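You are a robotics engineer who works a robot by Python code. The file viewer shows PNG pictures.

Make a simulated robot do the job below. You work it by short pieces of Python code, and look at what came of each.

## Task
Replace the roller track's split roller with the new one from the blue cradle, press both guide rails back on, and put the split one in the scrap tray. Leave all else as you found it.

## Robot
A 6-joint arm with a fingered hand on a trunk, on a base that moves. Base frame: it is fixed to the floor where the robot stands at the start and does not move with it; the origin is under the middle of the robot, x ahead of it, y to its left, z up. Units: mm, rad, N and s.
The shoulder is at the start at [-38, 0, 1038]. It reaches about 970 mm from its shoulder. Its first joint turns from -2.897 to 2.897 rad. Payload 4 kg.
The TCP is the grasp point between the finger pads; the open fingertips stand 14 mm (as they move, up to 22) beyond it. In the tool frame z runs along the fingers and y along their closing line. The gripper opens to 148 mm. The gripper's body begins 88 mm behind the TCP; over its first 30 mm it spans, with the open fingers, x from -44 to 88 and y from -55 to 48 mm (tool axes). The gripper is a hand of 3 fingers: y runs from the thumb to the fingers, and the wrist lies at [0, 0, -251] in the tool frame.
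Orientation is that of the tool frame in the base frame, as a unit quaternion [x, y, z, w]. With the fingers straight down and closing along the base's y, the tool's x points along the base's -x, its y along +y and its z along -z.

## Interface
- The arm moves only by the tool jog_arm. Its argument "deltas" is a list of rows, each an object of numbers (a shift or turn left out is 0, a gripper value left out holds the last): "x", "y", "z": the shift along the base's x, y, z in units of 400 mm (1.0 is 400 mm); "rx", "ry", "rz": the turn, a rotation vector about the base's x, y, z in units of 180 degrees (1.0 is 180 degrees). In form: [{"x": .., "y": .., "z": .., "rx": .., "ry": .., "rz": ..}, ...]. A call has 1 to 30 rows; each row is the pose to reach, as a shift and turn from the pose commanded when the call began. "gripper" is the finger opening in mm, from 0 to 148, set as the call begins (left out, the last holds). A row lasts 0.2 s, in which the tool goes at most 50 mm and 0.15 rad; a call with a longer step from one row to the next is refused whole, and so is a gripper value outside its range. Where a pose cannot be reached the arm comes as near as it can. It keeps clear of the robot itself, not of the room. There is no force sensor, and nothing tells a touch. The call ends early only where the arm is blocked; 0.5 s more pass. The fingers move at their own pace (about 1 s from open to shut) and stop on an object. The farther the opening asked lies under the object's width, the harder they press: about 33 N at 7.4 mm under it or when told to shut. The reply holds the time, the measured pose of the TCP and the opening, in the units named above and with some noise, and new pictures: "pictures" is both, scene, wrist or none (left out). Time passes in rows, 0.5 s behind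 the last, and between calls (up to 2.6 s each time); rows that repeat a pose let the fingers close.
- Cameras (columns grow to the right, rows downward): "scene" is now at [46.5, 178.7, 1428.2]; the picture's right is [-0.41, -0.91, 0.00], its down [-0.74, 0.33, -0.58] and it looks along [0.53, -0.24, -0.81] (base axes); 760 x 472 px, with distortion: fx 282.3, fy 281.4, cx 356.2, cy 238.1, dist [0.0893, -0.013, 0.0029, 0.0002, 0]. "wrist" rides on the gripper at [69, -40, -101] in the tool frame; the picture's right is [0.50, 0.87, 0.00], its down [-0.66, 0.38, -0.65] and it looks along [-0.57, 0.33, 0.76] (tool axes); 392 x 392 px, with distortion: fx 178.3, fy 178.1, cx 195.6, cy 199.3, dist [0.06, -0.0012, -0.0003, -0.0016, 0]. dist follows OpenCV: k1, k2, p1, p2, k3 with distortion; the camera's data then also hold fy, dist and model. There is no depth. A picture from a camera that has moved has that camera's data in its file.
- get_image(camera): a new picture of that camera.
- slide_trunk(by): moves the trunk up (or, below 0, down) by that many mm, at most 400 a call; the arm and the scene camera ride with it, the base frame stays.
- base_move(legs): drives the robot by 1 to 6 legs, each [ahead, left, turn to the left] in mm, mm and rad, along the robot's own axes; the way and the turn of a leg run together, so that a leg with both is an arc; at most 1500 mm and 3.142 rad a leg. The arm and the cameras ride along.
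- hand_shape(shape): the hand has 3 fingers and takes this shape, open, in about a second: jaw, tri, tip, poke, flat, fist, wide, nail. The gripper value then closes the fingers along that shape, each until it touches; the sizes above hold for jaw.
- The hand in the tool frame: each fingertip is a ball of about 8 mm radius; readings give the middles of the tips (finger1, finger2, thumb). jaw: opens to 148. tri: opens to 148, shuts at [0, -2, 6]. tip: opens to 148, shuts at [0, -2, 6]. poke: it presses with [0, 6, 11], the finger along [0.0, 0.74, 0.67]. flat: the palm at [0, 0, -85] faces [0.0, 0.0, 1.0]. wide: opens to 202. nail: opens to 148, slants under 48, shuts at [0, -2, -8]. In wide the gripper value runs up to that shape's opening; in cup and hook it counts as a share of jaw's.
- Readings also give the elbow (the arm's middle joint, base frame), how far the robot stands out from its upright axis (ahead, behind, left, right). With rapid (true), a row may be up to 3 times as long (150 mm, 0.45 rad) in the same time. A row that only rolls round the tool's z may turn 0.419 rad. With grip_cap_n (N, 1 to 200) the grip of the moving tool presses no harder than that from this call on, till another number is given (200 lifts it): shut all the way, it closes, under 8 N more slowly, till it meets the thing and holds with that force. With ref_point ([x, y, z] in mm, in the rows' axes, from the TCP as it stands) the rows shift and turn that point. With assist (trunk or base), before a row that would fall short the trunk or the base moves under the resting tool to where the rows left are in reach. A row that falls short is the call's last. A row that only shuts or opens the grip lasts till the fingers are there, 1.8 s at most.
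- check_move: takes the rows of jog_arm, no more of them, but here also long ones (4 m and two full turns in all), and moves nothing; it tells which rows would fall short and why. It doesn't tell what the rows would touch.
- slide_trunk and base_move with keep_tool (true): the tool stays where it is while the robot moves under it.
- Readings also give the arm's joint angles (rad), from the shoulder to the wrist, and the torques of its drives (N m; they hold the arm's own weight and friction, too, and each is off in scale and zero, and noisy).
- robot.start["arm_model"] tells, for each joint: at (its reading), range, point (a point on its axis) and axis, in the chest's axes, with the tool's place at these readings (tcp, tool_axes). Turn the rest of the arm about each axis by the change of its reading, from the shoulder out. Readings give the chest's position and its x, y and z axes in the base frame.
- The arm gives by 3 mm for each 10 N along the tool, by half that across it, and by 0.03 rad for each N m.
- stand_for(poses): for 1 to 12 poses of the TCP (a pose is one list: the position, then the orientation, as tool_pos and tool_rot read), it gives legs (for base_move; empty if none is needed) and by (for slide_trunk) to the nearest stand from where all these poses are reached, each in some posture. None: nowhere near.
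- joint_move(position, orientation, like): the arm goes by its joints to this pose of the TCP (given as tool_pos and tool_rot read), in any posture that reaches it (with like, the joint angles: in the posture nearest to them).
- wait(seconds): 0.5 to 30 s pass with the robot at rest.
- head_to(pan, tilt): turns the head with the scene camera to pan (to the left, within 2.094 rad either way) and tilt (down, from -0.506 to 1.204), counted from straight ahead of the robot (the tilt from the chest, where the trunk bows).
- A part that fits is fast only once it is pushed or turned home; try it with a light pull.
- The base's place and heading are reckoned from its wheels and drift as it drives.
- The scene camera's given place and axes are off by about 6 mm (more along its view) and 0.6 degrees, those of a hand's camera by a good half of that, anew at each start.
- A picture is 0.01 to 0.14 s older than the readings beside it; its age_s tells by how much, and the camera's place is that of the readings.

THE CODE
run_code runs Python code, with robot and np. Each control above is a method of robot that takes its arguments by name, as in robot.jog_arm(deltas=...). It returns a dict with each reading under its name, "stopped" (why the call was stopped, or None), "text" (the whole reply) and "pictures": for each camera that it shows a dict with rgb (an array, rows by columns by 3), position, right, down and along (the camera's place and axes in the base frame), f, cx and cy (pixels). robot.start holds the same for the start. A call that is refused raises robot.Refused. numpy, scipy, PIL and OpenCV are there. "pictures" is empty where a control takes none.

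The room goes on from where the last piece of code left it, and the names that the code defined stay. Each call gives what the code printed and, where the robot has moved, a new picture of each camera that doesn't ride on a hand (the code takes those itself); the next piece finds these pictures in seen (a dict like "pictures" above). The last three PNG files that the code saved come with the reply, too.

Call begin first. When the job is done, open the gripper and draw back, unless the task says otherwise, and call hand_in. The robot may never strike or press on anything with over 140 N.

Request:
begin()

```text
The code runs in /workdir/runs/start0.
time: 0.0
tool_pos: [142.8, -392.6, 976.4]
tool_rot: [0.0, 1.0, 0.0, 0.0]
finger_gap: 147.9
shape: jaw
fingertips: [[70.5, 41.2, 5.6], [-71.6, 40.9, 6.1], [0.2, -81.7, 6.0]]
joint angles: [1.22, 0.173, 0.0, 1.936, 0.208, 0.979, -2.902]
joint torques: [2.8, -13.32, -0.26, -6.32, -0.1, -0.15, 0.04]
elbow: [63.3, -96.0, 1386.8]
trunk travel left (down, up): [-189.0, 128.0]
robot x, y, heading: [1.8, 2.4, -0.001]
stands out: [260.0, 311.0, 354.0, 483.0]
chest position: [-68.0, -0.6, 1043.8]
chest axes: [[0.9832, 0.0, -0.1827], [0.0, 1.0, 0.0], [0.1827, 0.0, 0.9832]]
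head pan, tilt: [-0.424, 0.948]
at 0 s; pictures: scene
```

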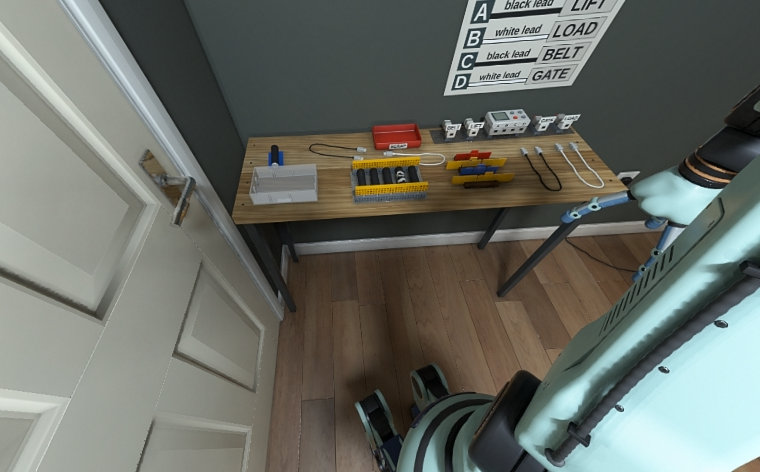

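```python
from PIL import Image
import cv2, json
s=robot.start
for k,v in s.items():
    if k not in('pictures','text'): print(k, v)
p=s['pictures']['scene']
print({k:v for k,v in p.items() if k!='rgb'})
im=Image.fromarray(p['rgb'])
im.crop((220,90,640,250)).resize((1680,640),Image.LANCZOS).save('a.png')
```

```text
stopped None
time 0.0
tool_pos [142.8, -392.6, 976.4]
tool_rot [0.0, 1.0, 0.0, 0.0]
finger_gap 147.9
shape jaw
fingertips [[70.5, 41.2, 5.6], [-71.6, 40.9, 6.1], [0.2, -81.7, 6.0]]
joint angles [1.22, 0.173, 0.0, 1.936, 0.208, 0.979, -2.902]
joint torques [2.8, -13.32, -0.26, -6.32, -0.1, -0.15, 0.04]
elbow [63.3, -96.0, 1386.8]
trunk travel left (down, up) [-189.0, 128.0]
robot x, y, heading [1.8, 2.4, -0.001]
stands out [260.0, 311.0, 354.0, 483.0]
chest position [-68.0, -0.6, 1043.8]
chest axes [[0.9832, 0.0, -0.1827], [0.0, 1.0, 0.0], [0.1827, 0.0, 0.9832]]
head pan, tilt [-0.424, 0.948]
arm_model {'at': [1.22051, 0.17191, 0.0, 1.93644, 0.20804, 0.97983, -2.90301], 'range': [[-2.86234, 2.86234], [-1.46608, 2.05949], [0.0, 0.0], [0.03491, 2.56563], [-2.86234, 2.86234], [-2.00713, 2.00713], [-3.00197, 3.00197]], 'point': [[30.0, 0.0, -167.5], [30.0, 0.0, 0.0], [36.6, -18.1, 110.7], [64.8, -95.4, 362.4], [104.1, -202.9, 338.4], [173.4, -392.5, 218.1], [186.2, -392.5, 149.3]], 'axis': [[0.0, 0.0, -1.0], [0.9393, 0.3431, 0.0], [0.0, 0.0, 0.0], [0.9393, 0.3431, 0.0], [0.2947, -0.8068, -0.512], [0.9553, 0.2364, 0.1775], [0.1826, 0.0, -0.9832]], 'slides': [False, False, False, False, False, False, False], 'tcp': [219.2, -392.5, -28.4], 'tool_axes': [[-0.9832, -0.0001, -0.1826], [-0.0001, 1.0, 0.0], [0.1826, 0.0, -0.9832]]}
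{'position': array([  46.5,  178.7, 1428.2]), 'right': array([-0.411 , -0.9117,  0.    ]), 'down': array([-0.7401,  0.3336, -0.584 ]), 'along': array([ 0.5324, -0.24  , -0.8118]), 'f': 282.3, 'cx': 356.2, 'cy': 238.1, 'fy': 281.4, 'dist': array([ 0.0893, -0.013 ,  0.0029,  0.0002,  0.    ]), 'model': 'radial', 'age_s': 0.127}
at 0 s; pictures: a.png
```

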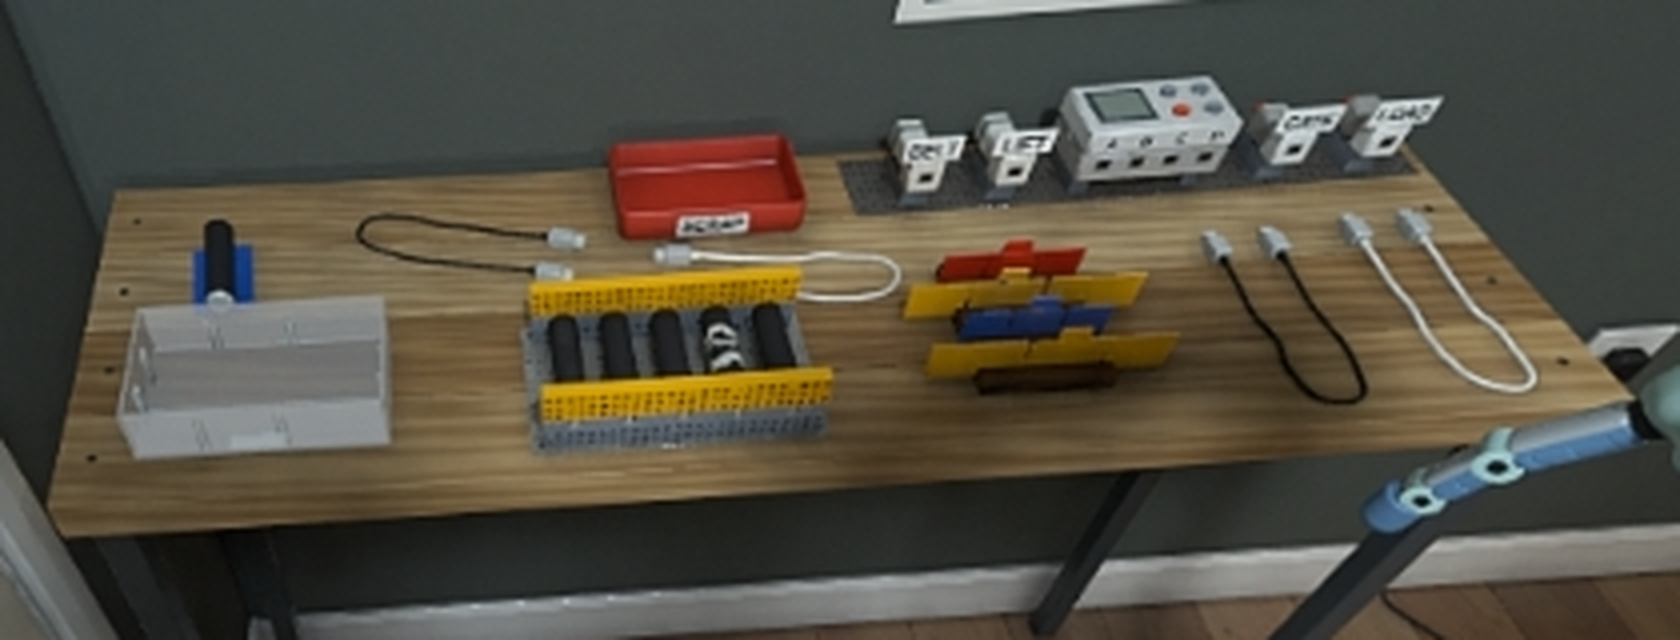

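```python
from scipy.spatial.transform import Rotation as Rot
def KD(p):
    return np.array([[p['f'],0,p['cx']],[0,p.get('fy',p['f']),p['cy']],[0,0,1.]]), np.array(p['dist'],float)
def RC(p):
    return np.array([p['right'],p['down'],p['along']],float).T
def ray(p,u,v):
    K,D=KD(p)
    n=cv2.undistortPointsIter(np.array([[[u,v]]],float),K,D,None,None,(3,100,1e-9))[0,0]
    d=RC(p)@np.array([n[0],n[1],1.]); return np.array(p['position'],float), d/np.linalg.norm(d)
def onz(p,u,v,z):
    o,d=ray(p,u,v); return o+d*(z-o[2])/d[2]
def proj(p,P):
    P=np.atleast_2d(np.array(P,float)); K,D=KD(p)
    c=(P-np.array(p['position']))@RC(p)
    return cv2.projectPoints(c,np.zeros(3),np.zeros(3),K,D)[0][:,0]
def tri(obs):
    A=np.zeros((3,3));b=np.zeros(3)
    rs=[ray(*o) for o in obs]
    for o,d in rs:
        M=np.eye(3)-np.outer(d,d);A+=M;b+=M@o
    X=np.linalg.solve(A,b)
    return X,[float(np.linalg.norm(np.cross(X-o,d)).round(1)) for o,d in rs]
np.set_printoptions(precision=2,suppress=True,linewidth=150)
p0=p
for n,uv in dict(FLfoot=(293,311),FRfoot=(500,296),BLfoot=(297,262),BRfoot=(480,250),wall1=(300,255),wall2=(640,232),door=(280,322),door2=(266,470)).items(): print(n,onz(p,*uv,0))
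for z in (700,750,800,850):
  print(z,[onz(p,*uv,z)[:2] for uv in [(233,223),(628,190),(249,137),(574,128),(389,180)]])
```

```text
FLfoot [691.46 248.76   0.  ]
FRfoot [ 324.16 -784.25    0.  ]
BLfoot [968.25 142.9    0.  ]
BRfoot [ 601.44 -879.94    0.  ]
wall1 [1007.54  112.38    0.  ]
wall2 [  337.59 -1797.12     0.  ]
door [663.48 324.33   0.  ]
door2 [139.49 510.33   0.  ]
700 [array([744.71, 303.63]), array([ 332.48, -957.14]), array([1184.36,  156.61]), array([  669.27, -1088.16]), array([ 717.42, -257.42])]
750 [array([696.77, 295.05]), array([ 312.85, -879.15]), array([1106.24,  158.13]), array([  626.51, -1001.17]), array([ 671.35, -227.47])]
800 [array([648.83, 286.47]), array([ 293.21, -801.16]), array([1028.11,  159.65]), array([ 583.74, -914.19]), array([ 625.28, -197.53])]
850 [array([600.88, 277.89]), array([ 273.57, -723.17]), array([949.98, 161.16]), array([ 540.98, -827.2 ]), array([ 579.22, -167.58])]
at 0 s; pictures: none, as the robot has not moved
```

```python
ims=[]
for pan,tilt in [(1.2,0.9),(-1.5,0.9),(-0.32,0.6)]:
    r=robot.head_to(pan=pan,tilt=tilt)
    ims.append(r['pictures']['scene'])
Image.fromarray(np.vstack([i['rgb'] for i in ims[:2]])).save('a.png')
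print(r['text'])
w=robot.get_image(camera='wrist')
print(w['text'])
Image.fromarray(w['pictures']['wrist']['rgb']).resize((784,784),Image.LANCZOS).save('b.png')
```

```text
time: 6.7
tool_pos: [142.8, -392.6, 976.4]
tool_rot: [0.0, 1.0, 0.0, 0.0]
finger_gap: 147.9
shape: jaw
fingertips: [[70.5, 41.2, 5.6], [-71.6, 40.9, 6.1], [0.2, -81.7, 6.0]]
joint angles: [1.22, 0.173, 0.0, 1.936, 0.208, 0.979, -2.902]
joint torques: [2.82, -13.91, -0.73, -6.69, -0.12, -0.12, 0.01]
elbow: [63.3, -96.0, 1386.8]
trunk travel left (down, up): [-189.0, 128.0]
robot x, y, heading: [1.8, 2.4, -0.001]
stands out: [260.0, 311.0, 358.0, 483.0]
chest position: [-68.0, -0.6, 1043.8]
chest axes: [[0.9832, 0.0, -0.1827], [0.0, 1.0, 0.0], [0.1827, 0.0, 0.9832]]
head pan, tilt: [-0.319, 0.6]
taken
at 7 s; pictures: scene, a.png, b.png
```

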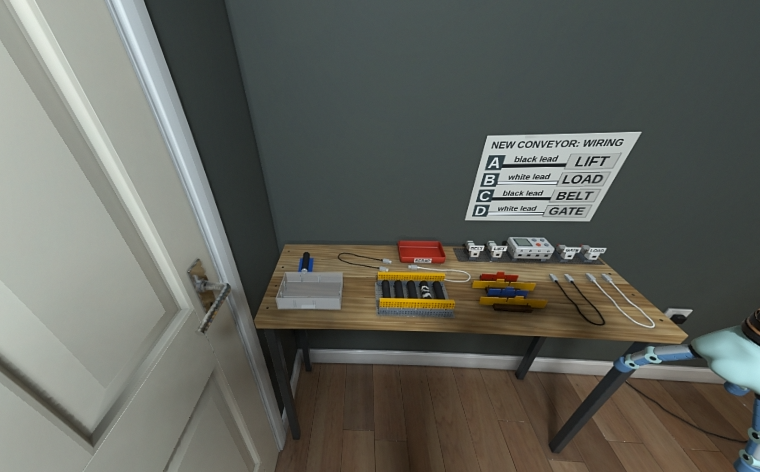

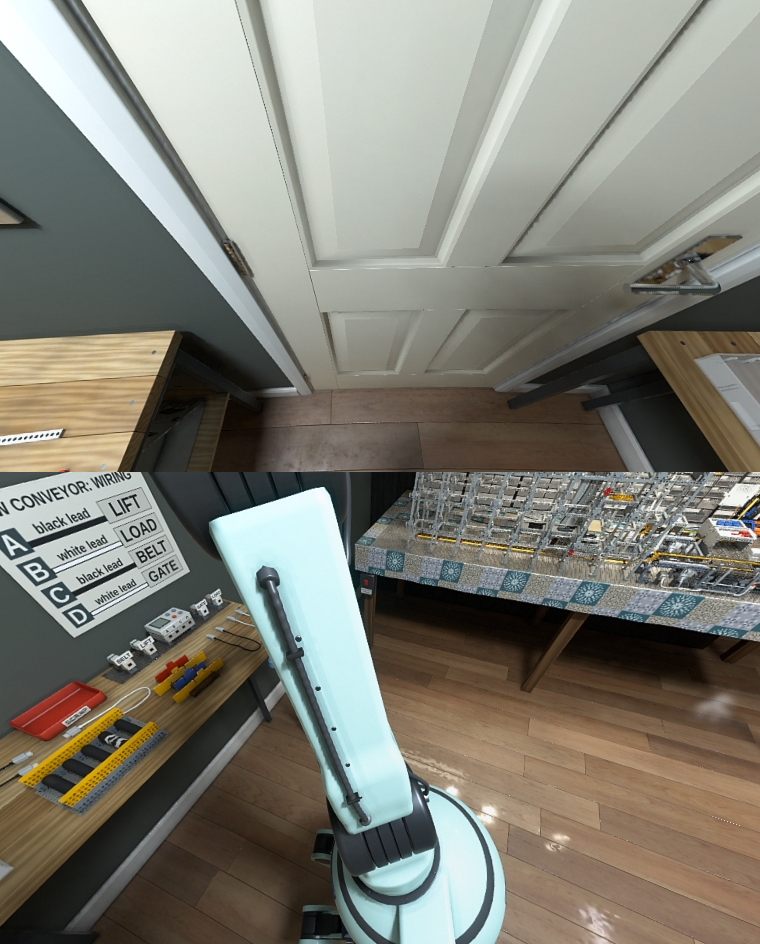

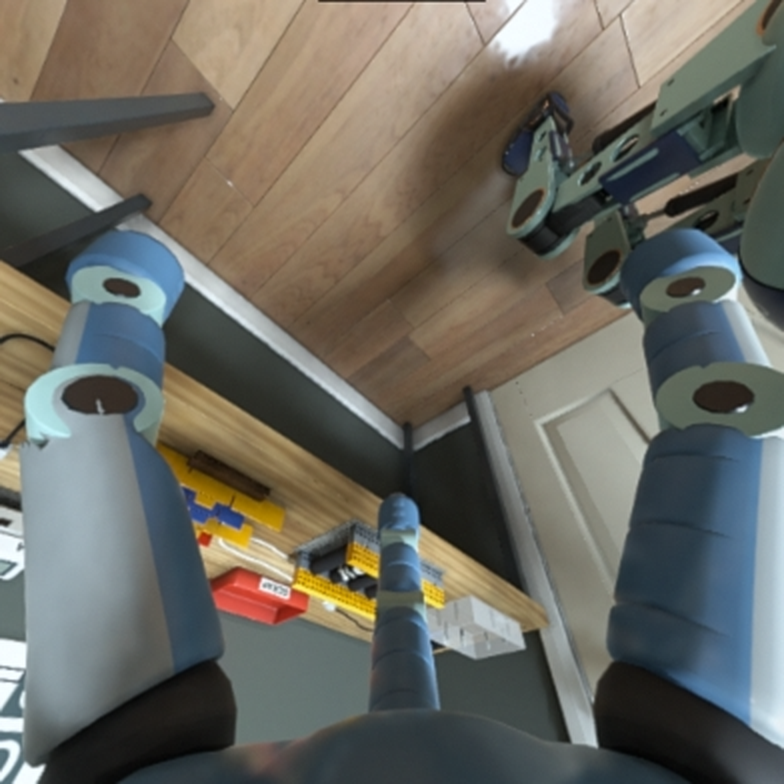

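```python
print(onz(ims[0],180,333,790),onz(ims[0],128,470,790),onz(ims[0],262,408,0))
print(tri([(p0,233,223),(ims[2],255,321),(ims[0],637,333)]))
print(tri([(p0,173,224),(ims[2],198,332),(ims[0],630,289)]))
pw=w['pictures']['wrist']
print({k:v for k,v in pw.items() if k!='rgb'})
print(tri([(p0,233,223),(ims[2],255,321),(pw,549/2,625/2)]))
print(tri([(p0,398,146),(ims[2],423,260),(pw,275/2,588/2),(ims[1],76,716-472)]))
```

```text
[-272.56  650.17  790.  ] [-343.85  436.57  790.  ] [-293.   626.2    0. ]
(array([744.91, 299.58, 709.74]), [7.6, 7.3, 1.2])
(array([ 474.5 ,  343.38, 1024.24]), [1.4, 0.9, 1.4])
{'position': array([  75.7, -431.3, 1075.9]), 'right': array([-0.5 ,  0.87,  0.  ]), 'down': array([0.66, 0.38, 0.65]), 'along': array([ 0.56,  0.33, -0.76]), 'f': 178.3, 'cx': 195.6, 'cy': 199.3, 'fy': 178.1, 'dist': array([ 0.06, -0.  , -0.  , -0.  ,  0.  ]), 'model': 'radial', 'age_s': 0.13}
(array([656.46, 284.95, 803.48]), [8.1, 8.9, 0.8])
(array([ 728.42, -283.67,  826.61]), [4.6, 6.4, 7.7, 3.8])
at 7 s; pictures: none, as the robot has not moved
```

```python
robot.head_to(pan=0,tilt=0.9)
r=robot.base_move(legs=[[0,0,-0.32],[170,0,0]])
print(r['text'])
p1=r['pictures']['scene']
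def crop(p,box,sc,name='a.png'):
    im=Image.fromarray(p['rgb']).crop(box); im=im.resize((int(im.width*sc),int(im.height*sc)),Image.BICUBIC); im.save(name); return im
crop(p1,(200,100,620,300),4)
```

```text
time: 10.7
tool_pos: [175.0, -472.4, 975.6]
tool_rot: [0.161, 0.987, 0.0, 0.001]
finger_gap: 147.9
shape: jaw
fingertips: [[70.5, 41.2, 5.6], [-71.6, 40.9, 6.1], [0.2, -81.7, 6.0]]
joint angles: [1.22, 0.171, 0.0, 1.936, 0.208, 0.979, -2.902]
joint torques: [3.04, -13.82, -0.45, -6.32, -0.12, -0.17, 0.01]
elbow: [191.9, -167.5, 1386.2]
trunk travel left (down, up): [-189.0, 128.0]
robot x, y, heading: [161.8, -57.1, -0.326]
stands out: [260.0, 311.0, 335.0, 483.0]
chest position: [99.7, -34.0, 1043.3]
chest axes: [[0.9315, -0.3143, -0.1831], [0.3197, 0.9475, 0.0], [0.1735, -0.0585, 0.9831]]
head pan, tilt: [0.0, 0.901]
at 11 s; pictures: scene, a.png
```

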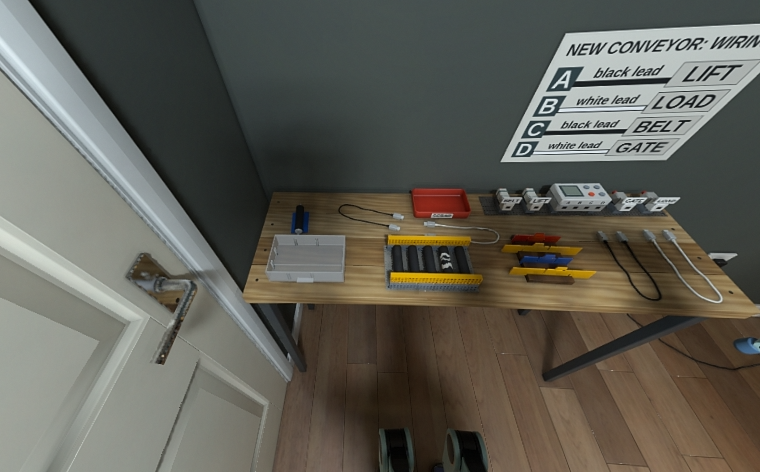

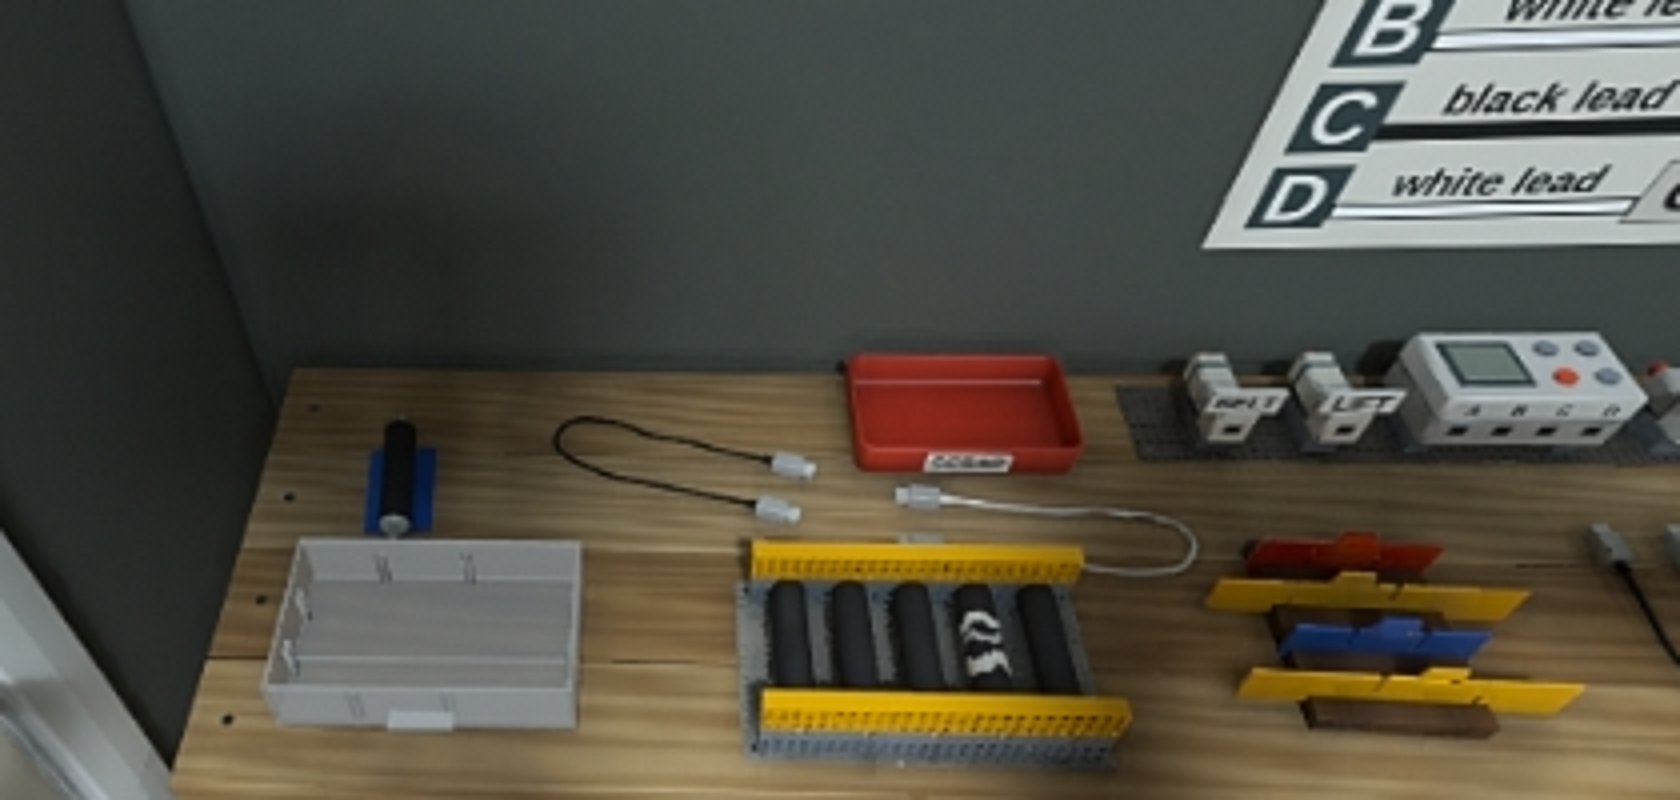

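```python
a=onz(p1,243,302,800);b=onz(p1,757,318,800);print(a,b,np.arctan2(*(a-b)[[1,0]])-np.pi/2)
print(tri([(p0,233,223),(p1,243,302)]),tri([(p0,249,137),(p1,273,192)]),tri([(p0,398,146),(p1,442,215)]))
TH=-0.326
Rt=Rot.from_euler('z',TH).as_matrix()
def T(P): return np.array(P,float)@Rt   # base -> table axes
def B(P): return np.array(P,float)@Rt.T
for n,uv,z in [('FL',(243,302),800),('FR',(757,318),800),('BL',(273,192),800),('split',(445,260),830),('nearL',(391,273),850),('nearR',(482,276),850),('farL',(388,236),850),('farR',(470,238),850),('new',(300,218),830),('scrap',(441,203),800)]:
    print(n,T(onz(p1,*uv,z)))
print(T(r['tool_pos']),T(r['chest position']))
def Rdown(yaw_deg):
    # tool y along table direction at yaw (0 = +u, 90 = +v); in table axes
    a=np.radians(yaw_deg); y=np.array([np.cos(a),np.sin(a),0]); z=np.array([0,0,-1.]); return np.array([np.cross(y,z),y,z]).T
state={'r':r}
cmd={'p':T(r['tool_pos']),'R':Rt.T@Rot.from_quat(r['tool_rot']).as_matrix()}
def meas(r=None):
    r=r or state['r']; return T(r['tool_pos']),Rt.T@Rot.from_quat(r['tool_rot']).as_matrix()
def sync():
    cmd['p'],cmd['R']=meas()
def mkrow(P,R):
    d=B(np.array(P)-cmd['p'])/400; rv=B(Rot.from_matrix(R@cmd['R'].T).as_rotvec())/np.pi
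    return dict(x=d[0],y=d[1],z=d[2],rx=rv[0],ry=rv[1],rz=rv[2])
def chk(*poses):
    return robot.check_move(deltas=[mkrow(*q) for q in poses])['text']
print(chk((np.array([560,-20,1000.]),Rdown(90)),(np.array([600,20,980.]),Rdown(0)),(np.array([650,0,830.]),Rdown(0)),(np.array([650,0,830.]),Rdown(90)),(np.array([760,400,830.]),Rdown(90))))
```

```text
[659.87 283.38 800.  ] [ 280.05 -776.15  800.  ] -0.3442139474534145
(array([678.56, 291.5 , 768.8 ]), [0.3, 0.3]) (array([1018.  ,  159.84,  806.47]), [0.0, 0.0]) (array([ 745.56, -295.33,  817.92]), [1.0, 1.0])
FL [534.36 479.79 800.  ]
FR [ 513.86 -645.58  800.  ]
BL [920.27 480.2  800.  ]
split [633.9  -15.21 830.  ]
nearL [582.52 127.13 850.  ]
nearR [576.19 -83.64 850.  ]
farL [696.04 126.17 850.  ]
farR [689.64 -84.93 850.  ]
new [778.68 371.43 830.  ]
scrap [869.56 -55.86 800.  ]
[ 317.07 -391.47  975.6 ] [ 105.34   -0.28 1043.3 ]
would fall short: row 5 (row 5: the arm is stretched; short by 29.0 mm and 0.0 rad; no clear posture reaches the last pose from here; it does with the base 100.0 mm ahead and 0.0 to the left; it does with the tool turned by [0.227, -0.471, 0.0] rad about the base axes; with assist the robot looks for a place from which the rows are in reach)
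fingertips at the last pose, as now bent (base frame): [[792.0, 197.0, 824.0], [927.0, 151.0, 824.0], [820.0, 58.0, 824.0]]
at 11 s; pictures: scene
```

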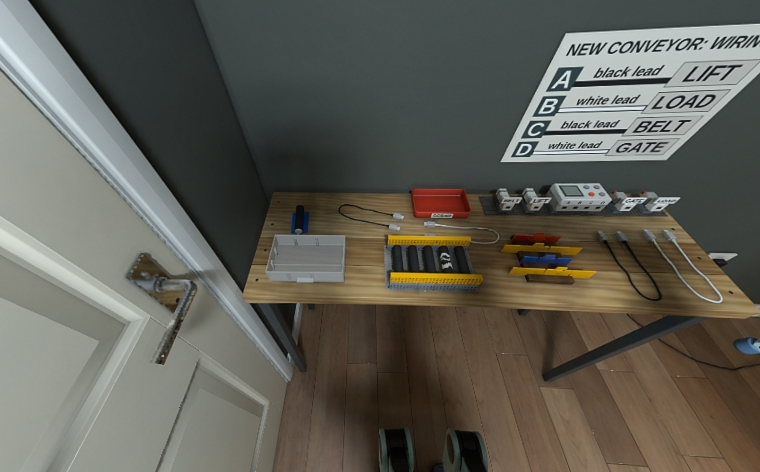

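```python
r=robot.base_move(legs=[[80,0,0]]); state['r']=r
p2=r['pictures']['scene']
TH=-0.345
Rt=Rot.from_euler('z',TH).as_matrix()
sync()
print(r['text'])
from scipy.spatial.transform import Slerp
def go(P=None,R=None,g=None,step=40,rstep=0.13,hold=0,pics='none',quiet=False,**kw):
    P=cmd['p'].copy() if P is None else np.array(P,float); R=cmd['R'].copy() if R is None else R
    p0_,R0=cmd['p'].copy(),cmd['R'].copy()
    rv=Rot.from_matrix(R@R0.T).as_rotvec()
    n=max(1,int(np.ceil(max(np.linalg.norm(P-p0_)/step,np.linalg.norm(rv)/rstep))))
    poses=[(p0_+(P-p0_)*i/n,Rot.from_rotvec(rv*i/n).as_matrix()@R0) for i in range(1,n+1)]+[(P,R)]*hold
    while poses:
        ch,poses=poses[:30],poses[30:]
        rows=[mkrow(*q) for q in ch]
        args=dict(deltas=rows,**kw)
        if g is not None: args['gripper']=g
        if pics!='none' and not poses: args['pictures']=pics
        r=robot.jog_arm(**args); state['r']=r
        cmd['p'],cmd['R']=ch[-1][0].copy(),ch[-1][1].copy()
        if r['stopped']:
            print('STOPPED',r['stopped']); print(r['text']); sync(); break
    mp,mR=meas()
    if not quiet: print('t',r['time'],'pos',mp,'err',mp-P,'rerr',Rot.from_matrix(mR@R.T).as_rotvec().round(3).tolist(),'gap',r['finger_gap'],'tq',r['joint torques'])
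    return r
W=[]
def wrist(name='w.png',sc=2.5):
    p=robot.get_image(camera='wrist')['pictures']['wrist']; W.append(p)
    if name: Image.fromarray(p['rgb']).resize((int(392*sc),)*2,Image.BICUBIC).save(name)
    print('W',len(W)-1,'cam',T(p['position'])); return p
print(cmd)
print(chk((np.array([560,-150,1000.]),Rdown(45)),(np.array([620,20,960.]),Rdown(0))))
```

```text
time: 12.0
tool_pos: [249.0, -498.4, 973.9]
tool_rot: [0.163, 0.987, 0.0, 0.001]
finger_gap: 147.9
shape: jaw
fingertips: [[70.5, 41.2, 5.6], [-71.6, 40.9, 6.1], [0.2, -81.7, 6.0]]
joint angles: [1.22, 0.171, 0.0, 1.936, 0.208, 0.979, -2.902]
joint torques: [2.32, -13.15, -0.46, -6.31, -0.17, -0.16, 0.07]
elbow: [266.6, -191.5, 1388.0]
trunk travel left (down, up): [-189.0, 128.0]
robot x, y, heading: [236.2, -79.7, -0.329]
stands out: [260.0, 310.0, 335.0, 483.0]
chest position: [176.0, -58.8, 1043.4]
chest axes: [[0.9308, -0.3162, -0.1833], [0.3217, 0.9468, 0.0], [0.1736, -0.059, 0.9831]]
head pan, tilt: [0.0, 0.901]
{'p': array([ 402.89, -384.82,  973.9 ]), 'R': array([[-1.  , -0.02,  0.  ],
       [-0.02,  1.  ,  0.  ],
       [-0.  ,  0.  , -1.  ]])}
every row is in reach
fingertips at the last pose, as now bent (base frame): [[653.0, -138.0, 956.0], [605.0, -271.0, 956.0], [513.0, -163.0, 956.0]]
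at 12 s; pictures: scene
```

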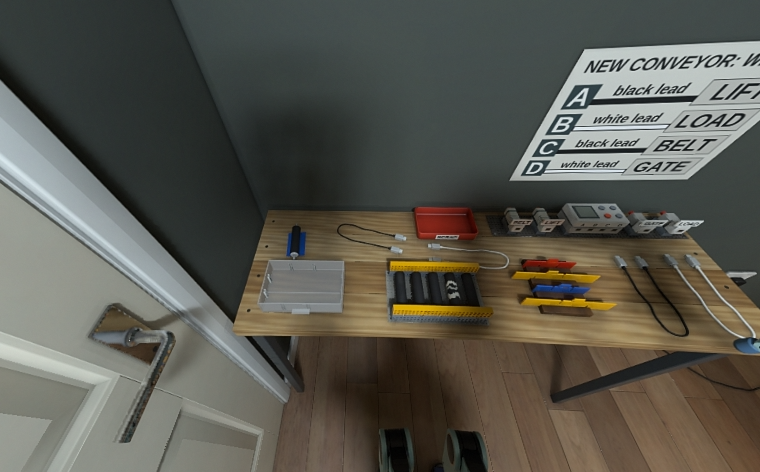

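```python
go([560,-150,1000],Rdown(45)); go([600,50,930],Rdown(0))
print(state['r']['text'])
wrist('a.png')
```

```text
t 14.1 pos [ 559.16 -147.27 1003.  ] err [-0.84  2.73  3.  ] rerr [-0.001, 0.006, -0.001] gap 147.9 tq [1.54, -10.36, -0.87, -6.79, -0.06, -0.06, 0.03]
t 15.9 pos [601.52  49.45 933.3 ] err [ 1.52 -0.55  3.3 ] rerr [-0.0, 0.003, -0.005] gap 147.9 tq [1.08, -13.02, -0.49, -5.47, -0.04, -0.14, 0.01]
time: 15.9
tool_pos: [582.8, -156.9, 933.3]
tool_rot: [0.819, 0.573, -0.001, -0.001]
finger_gap: 147.9
shape: jaw
fingertips: [[70.5, 41.2, 5.6], [-71.6, 40.9, 6.1], [0.2, -81.7, 6.0]]
joint angles: [-0.108, 0.023, 0.0, 2.135, -0.028, 0.805, 0.147]
joint torques: [1.08, -13.02, -0.49, -5.47, -0.04, -0.14, 0.01]
elbow: [313.4, -103.0, 1395.6]
joints allow a turn about the tool's z of: [2.793, -3.142]
trunk travel left (down, up): [-189.0, 128.0]
robot x, y, heading: [236.6, -79.8, -0.329]
stands out: [402.0, 311.0, 335.0, 260.0]
chest position: [175.8, -58.7, 1043.4]
chest axes: [[0.9309, -0.3163, -0.1827], [0.3217, 0.9468, 0.0001], [0.173, -0.0588, 0.9832]]
head pan, tilt: [0.0, 0.901]
W 0 cam [ 562.39  120.18 1034.3 ]
at 16 s; pictures: scene, a.png
```

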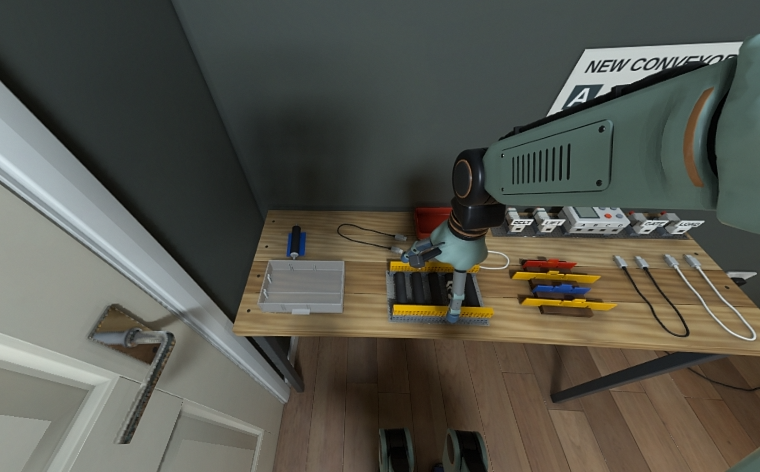

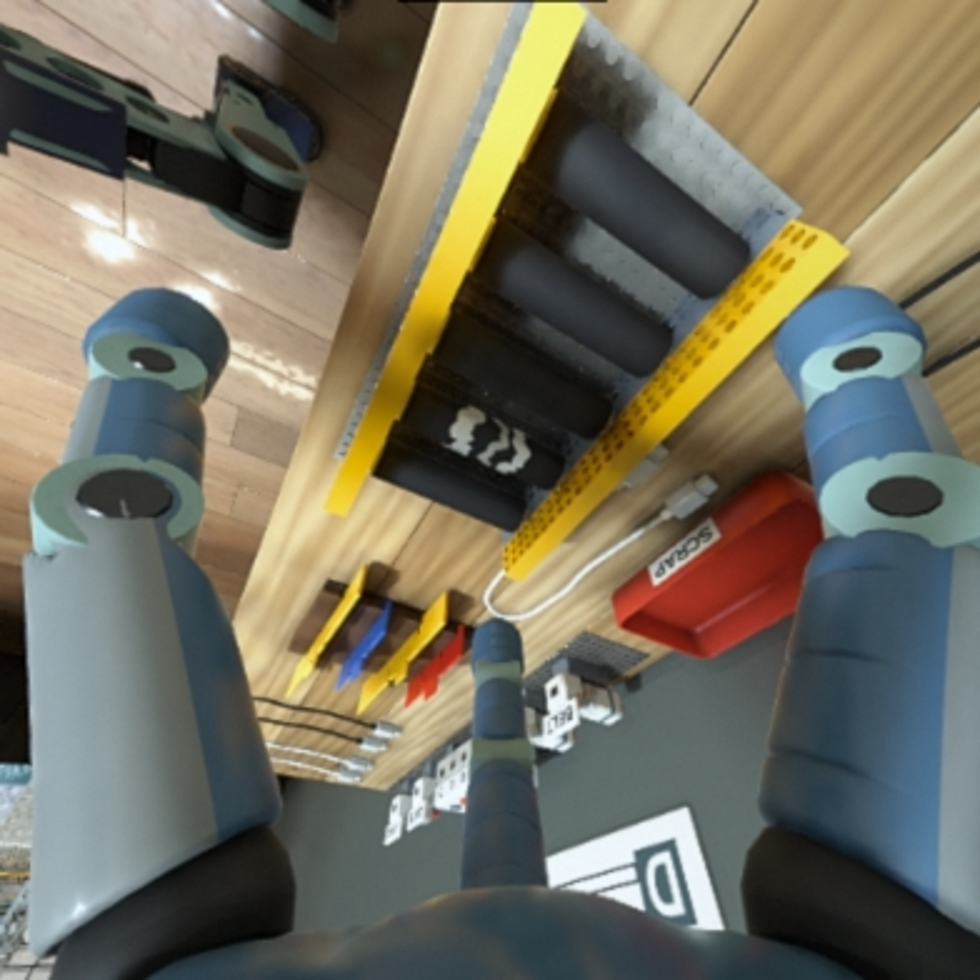

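```python
sync()
go([660,-40,920],Rdown(0)); wrist('a.png')
go([620,30,920],Rdown(60)); wrist('b.png')
go([640,40,920],Rdown(130)); wrist('c.png')
```

```text
t 17.0 pos [659.79 -40.55 918.2 ] err [-0.21 -0.55 -1.8 ] rerr [0.0, -0.003, 0.007] gap 147.9 tq [0.52, -15.55, -0.67, -5.89, -0.06, -0.15, 0.05]
W 1 cam [ 619.78   27.32 1016.9 ]
t 19.2 pos [619.29  30.75 917.4 ] err [-0.71  0.75 -2.6 ] rerr [-0.0, -0.002, 0.002] gap 147.9 tq [0.99, -13.28, -0.25, -5.96, 0.07, -0.07, -0.03]
W 2 cam [ 538.75   31.03 1018.2 ]
t 21.6 pos [638.95  40.8  918.1 ] err [-1.05  0.8  -1.9 ] rerr [0.0, 0.007, 0.009] gap 147.9 tq [0.43, -14.68, -0.32, -5.7, -0.11, -0.21, 0.01]
W 3 cam [ 612.8   -32.79 1018.6 ]
at 22 s; pictures: scene, a.png, b.png, c.png
```

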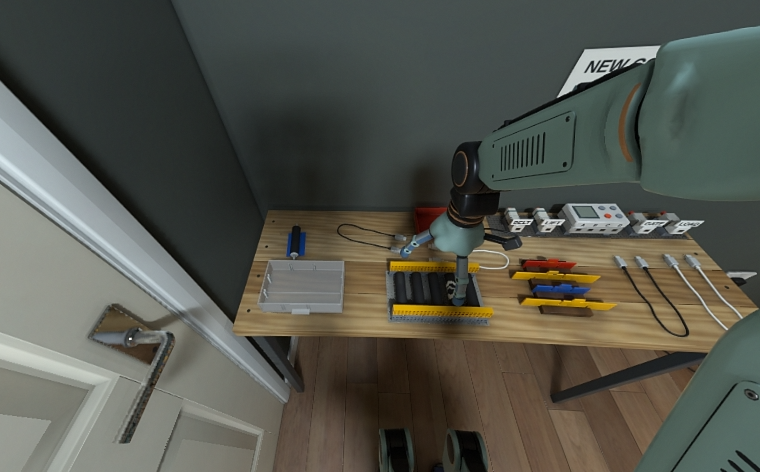

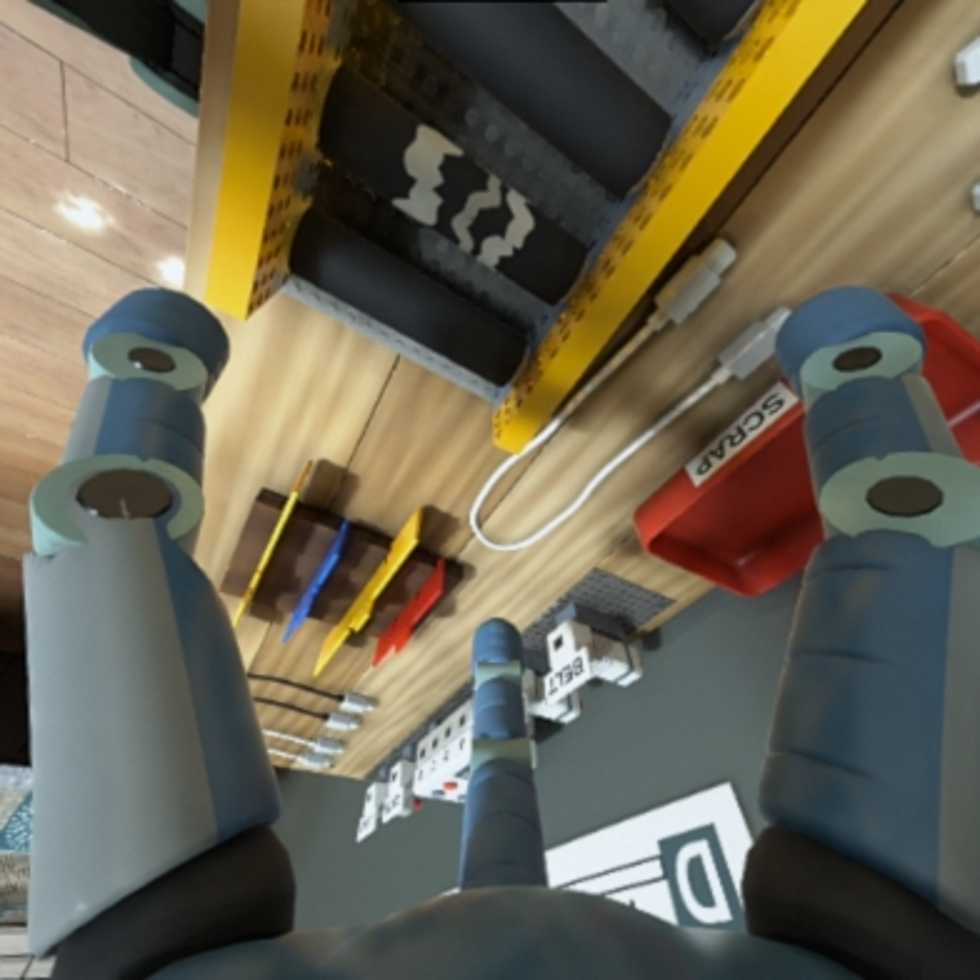

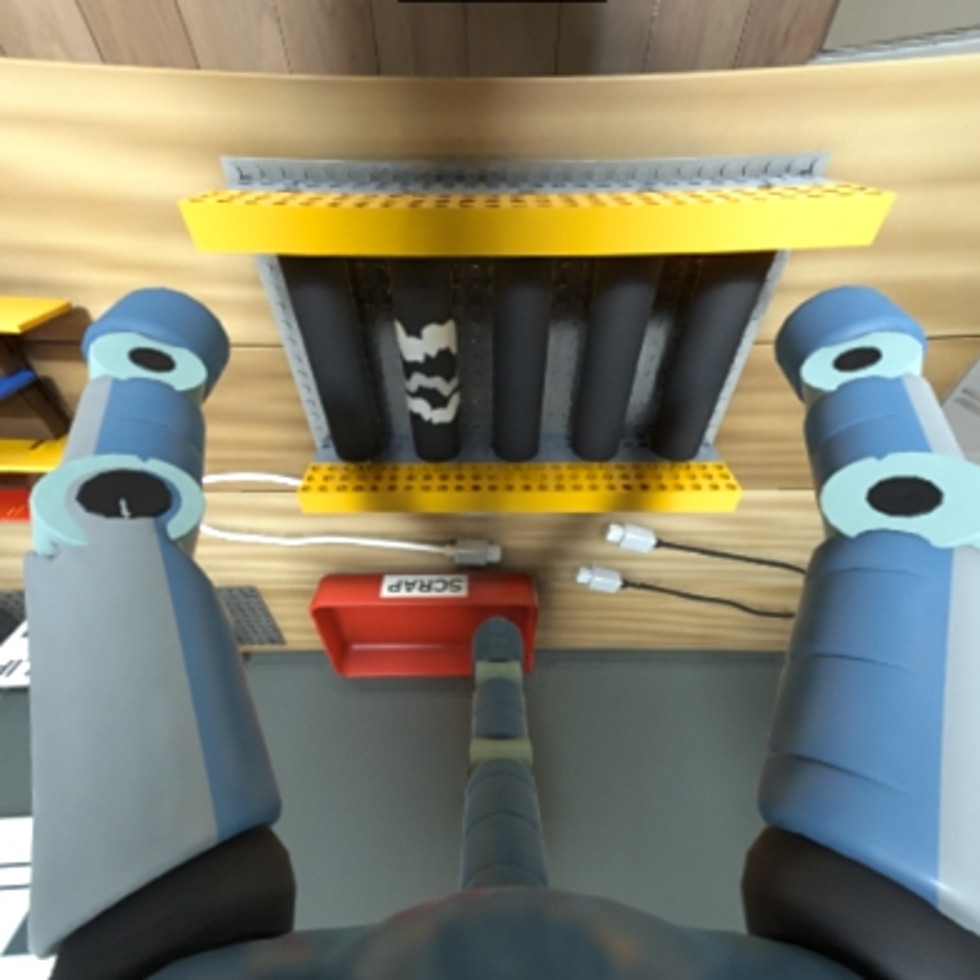

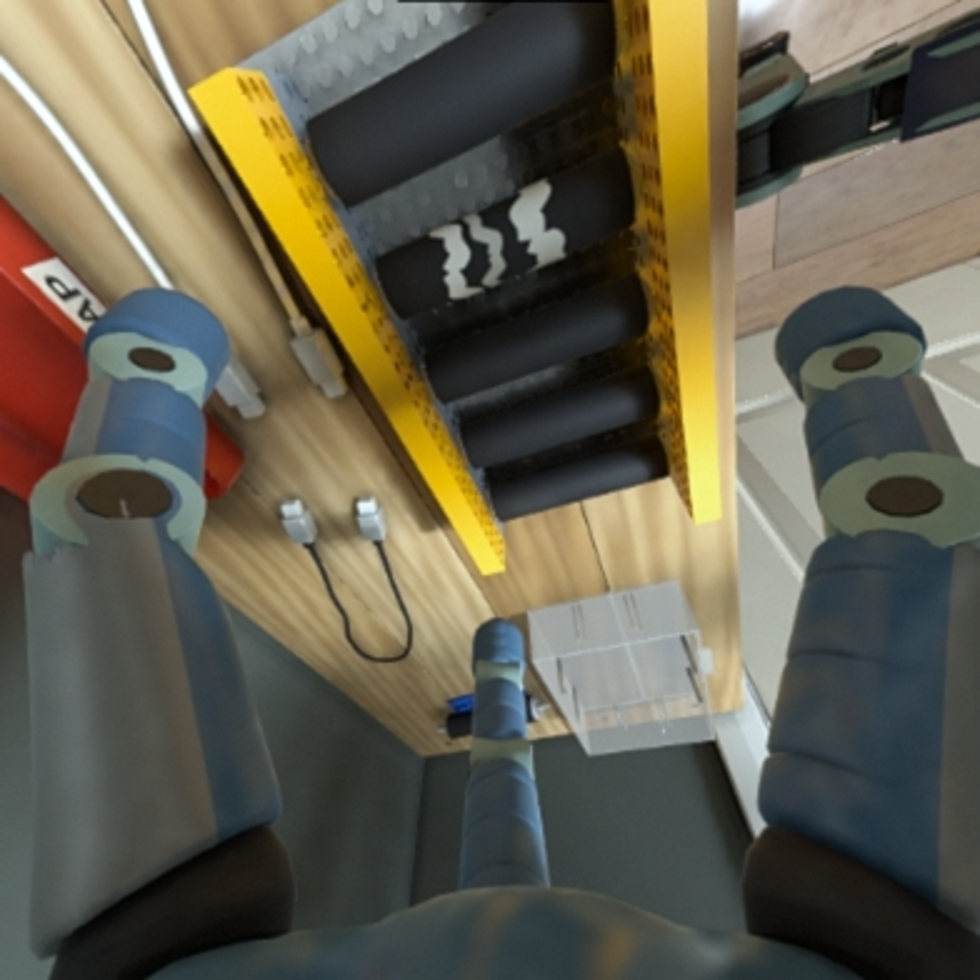

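```python
def px(x,y,sc=2.5): return ((x+.5)/sc-.5,(y+.5)/sc-.5)
def tw(*obs,sc=2.5):
    X,e=tri([(W[i],*px(x,y,sc)) for i,x,y in obs]); return T(X),e
pts=dict(NRo=[(0,326,512),(1,203,304),(2,178,201)],NRi=[(0,346,517),(1,246,320),(2,196,250)],
NLo=[(2,897,194),(3,721,519)],NLi=[(2,871,245),(3,696,523),(0,586,12)],
FRi=[(0,505,576),(1,495,445),(2,299,493),(3,229,67)],FRo=[(0,520,582),(1,517,455),(2,303,513),(3,189,91)],
FLi=[(0,826,233),(2,742,490),(3,505,570)],FLo=[(0,850,254),(2,735,511),(3,484,575)],
plug=[(2,610,533),(3,367,499)],plug2=[(2,580,575),(3,291,501)],split=[(0,514,432),(1,494,178),(2,407,386),(3,500,279)][:3],mat=[(0,584,632),(1,596,568),(2,254,587)])
for k,o in pts.items(): print(k,*tw(*o))
```

```text
NRo [564.77 -62.24 858.54] [1.9, 2.2, 3.1]
NRi [576.43 -62.83 856.4 ] [0.6, 1.1, 1.6]
NLo [559.51 139.19 867.89] [1.6, 1.6]
NLi [572.29 143.48 863.8 ] [0.9, 4.5, 3.6]
FRi [672.79 -57.77 861.83] [1.2, 3.6, 2.2, 2.3]
FRo [683.68 -57.55 862.8 ] [0.9, 2.8, 1.1, 1.4]
FLi [667.67 143.56 864.96] [3.7, 1.0, 2.8]
FLo [679.34 143.67 865.69] [3.6, 0.6, 3.0]
plug [736.1  105.17 821.77] [1.3, 1.3]
plug2 [778.53  92.6  820.49] [1.1, 1.1]
split [635.58   5.05 824.73] [7.4, 7.3, 12.4]
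mat [ 811.4  -145.74  806.15] [0.3, 1.7, 1.5]
at 22 s; pictures: none, as the robot has not moved
```

```python
def Rtilt(yaw,tilt_deg):
    # as Rdown(yaw), leaned so that the fingers point towards the camera's viewing direction
    a=np.radians(yaw-60); d=np.array([np.cos(a),np.sin(a),0]); ax=np.cross([0,0,-1.],d)
    return Rot.from_rotvec(ax*np.radians(tilt_deg)).as_matrix()@Rdown(yaw)
def tips(P,R):
    return np.array([P+R@np.array(t) for t in state['r']['fingertips']])
R=Rtilt(60,35);P=np.array([600,40,925.]);print(tips(P,R),P+R@[69,-40,-101],chk((P,R)))
R=Rtilt(150,35);P=np.array([622,-30,925.]);print(tips(P,R),P+R@[69,-40,-101],chk((P,R)))
R=Rtilt(-30,35);P=np.array([622,110,925.]);print(tips(P,R),P+R@[69,-40,-101],chk((P,R)))
```

```text
[[570.07 110.93 897.21]
 [671.04  39.62 967.3 ]
 [569.84 -30.65 896.56]] [476.74  39.86 961.99] would fall short: row 1 (row 1: joint 3 at its end (1 is at the shoulder); short by 6.0 mm and 0.175 rad; the last pose is in reach with the trunk moved by -50.0 mm; with assist the robot looks for a place from which the rows are in reach)
fingertips at the last pose, as now bent (base frame): [[572.0, -87.0, 895.0], [644.0, -188.0, 966.0], [525.0, -221.0, 895.0]]
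[[551.07 -59.93 897.21]
 [622.38  41.04 967.3 ]
 [692.65 -60.16 896.56]] [ 622.14 -153.26  961.99] would fall short: row 1 (row 1: joint 6 at its end (1 is at the shoulder); short by 34.0 mm and 0.314 rad; another posture of the arm reaches the last pose; with assist the robot looks for a place from which the rows are in reach)
fingertips at the last pose, as now bent (base frame): [[497.0, -242.0, 895.0], [598.0, -171.0, 966.0], [631.0, -289.0, 895.0]]
[[692.93 139.93 897.21]
 [621.62  38.96 967.3 ]
 [551.35 140.16 896.56]] [621.86 233.26 961.99] every row is in reach
fingertips at the last pose, as now bent (base frame): [[698.0, -101.0, 895.0], [598.0, -172.0, 966.0], [564.0, -54.0, 895.0]]
at 22 s; pictures: scene
```

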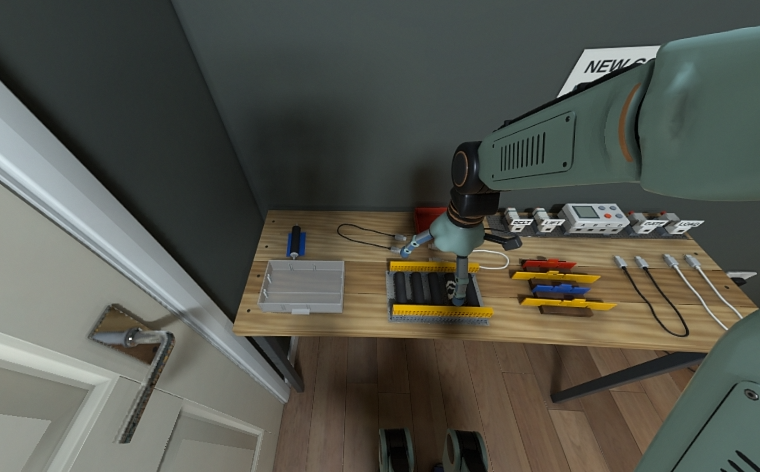

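```python
def settle(n=2): go(hold=n,quiet=True)
go([620,40,935],Rdown(60),hold=2)
print(chk((np.array([590,40,920.]),Rtilt(60,20))))
go([590,40,920],Rtilt(60,20),hold=3); wrist('a.png')
go([622,100,935],Rdown(0))
go([622,150,925],Rtilt(-30,35),hold=3); wrist('b.png')
go([690,40,930],Rdown(60),hold=3); wrist('c.png')
```

```text
t 24.0 pos [619.08  39.61 932.1 ] err [-0.92 -0.39 -2.9 ] rerr [0.002, 0.002, 0.006] gap 147.9 tq [0.53, -13.47, -0.6, -6.07, -0.05, -0.02, -0.03]
every row is in reach
fingertips at the last pose, as now bent (base frame): [[557.0, -82.0, 899.0], [642.0, -187.0, 941.0], [510.0, -216.0, 899.0]]
t 25.3 pos [588.2   40.09 919.  ] err [-1.8   0.09 -1.  ] rerr [0.007, 0.003, 0.004] gap 147.9 tq [0.49, -8.22, -0.49, -5.44, -0.02, -0.29, -0.04]
W 4 cam [480.4   40.24 986.2 ]
t 27.5 pos [621.88 100.43 933.1 ] err [-0.12  0.43 -1.9 ] rerr [0.0, -0.003, 0.004] gap 147.9 tq [-0.18, -13.57, -0.35, -6.08, 0.03, -0.16, -0.05]
t 29.6 pos [621.2  151.41 922.2 ] err [-0.8   1.41 -2.8 ] rerr [-0.001, -0.001, 0.007] gap 147.9 tq [-0.54, -17.93, -0.35, -5.17, -0.33, 0.29, 0.0]
W 5 cam [620.87 274.13 958.3 ]
t 32.9 pos [690.22  42.43 929.8 ] err [ 0.22  2.43 -0.2 ] rerr [0.01, 0.001, 0.007] gap 147.9 tq [0.17, -16.44, -0.68, -5.71, -0.09, -0.16, -0.01]
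W 6 cam [ 609.93   41.73 1030.8 ]
at 33 s; pictures: scene, a.png, b.png, c.png
```

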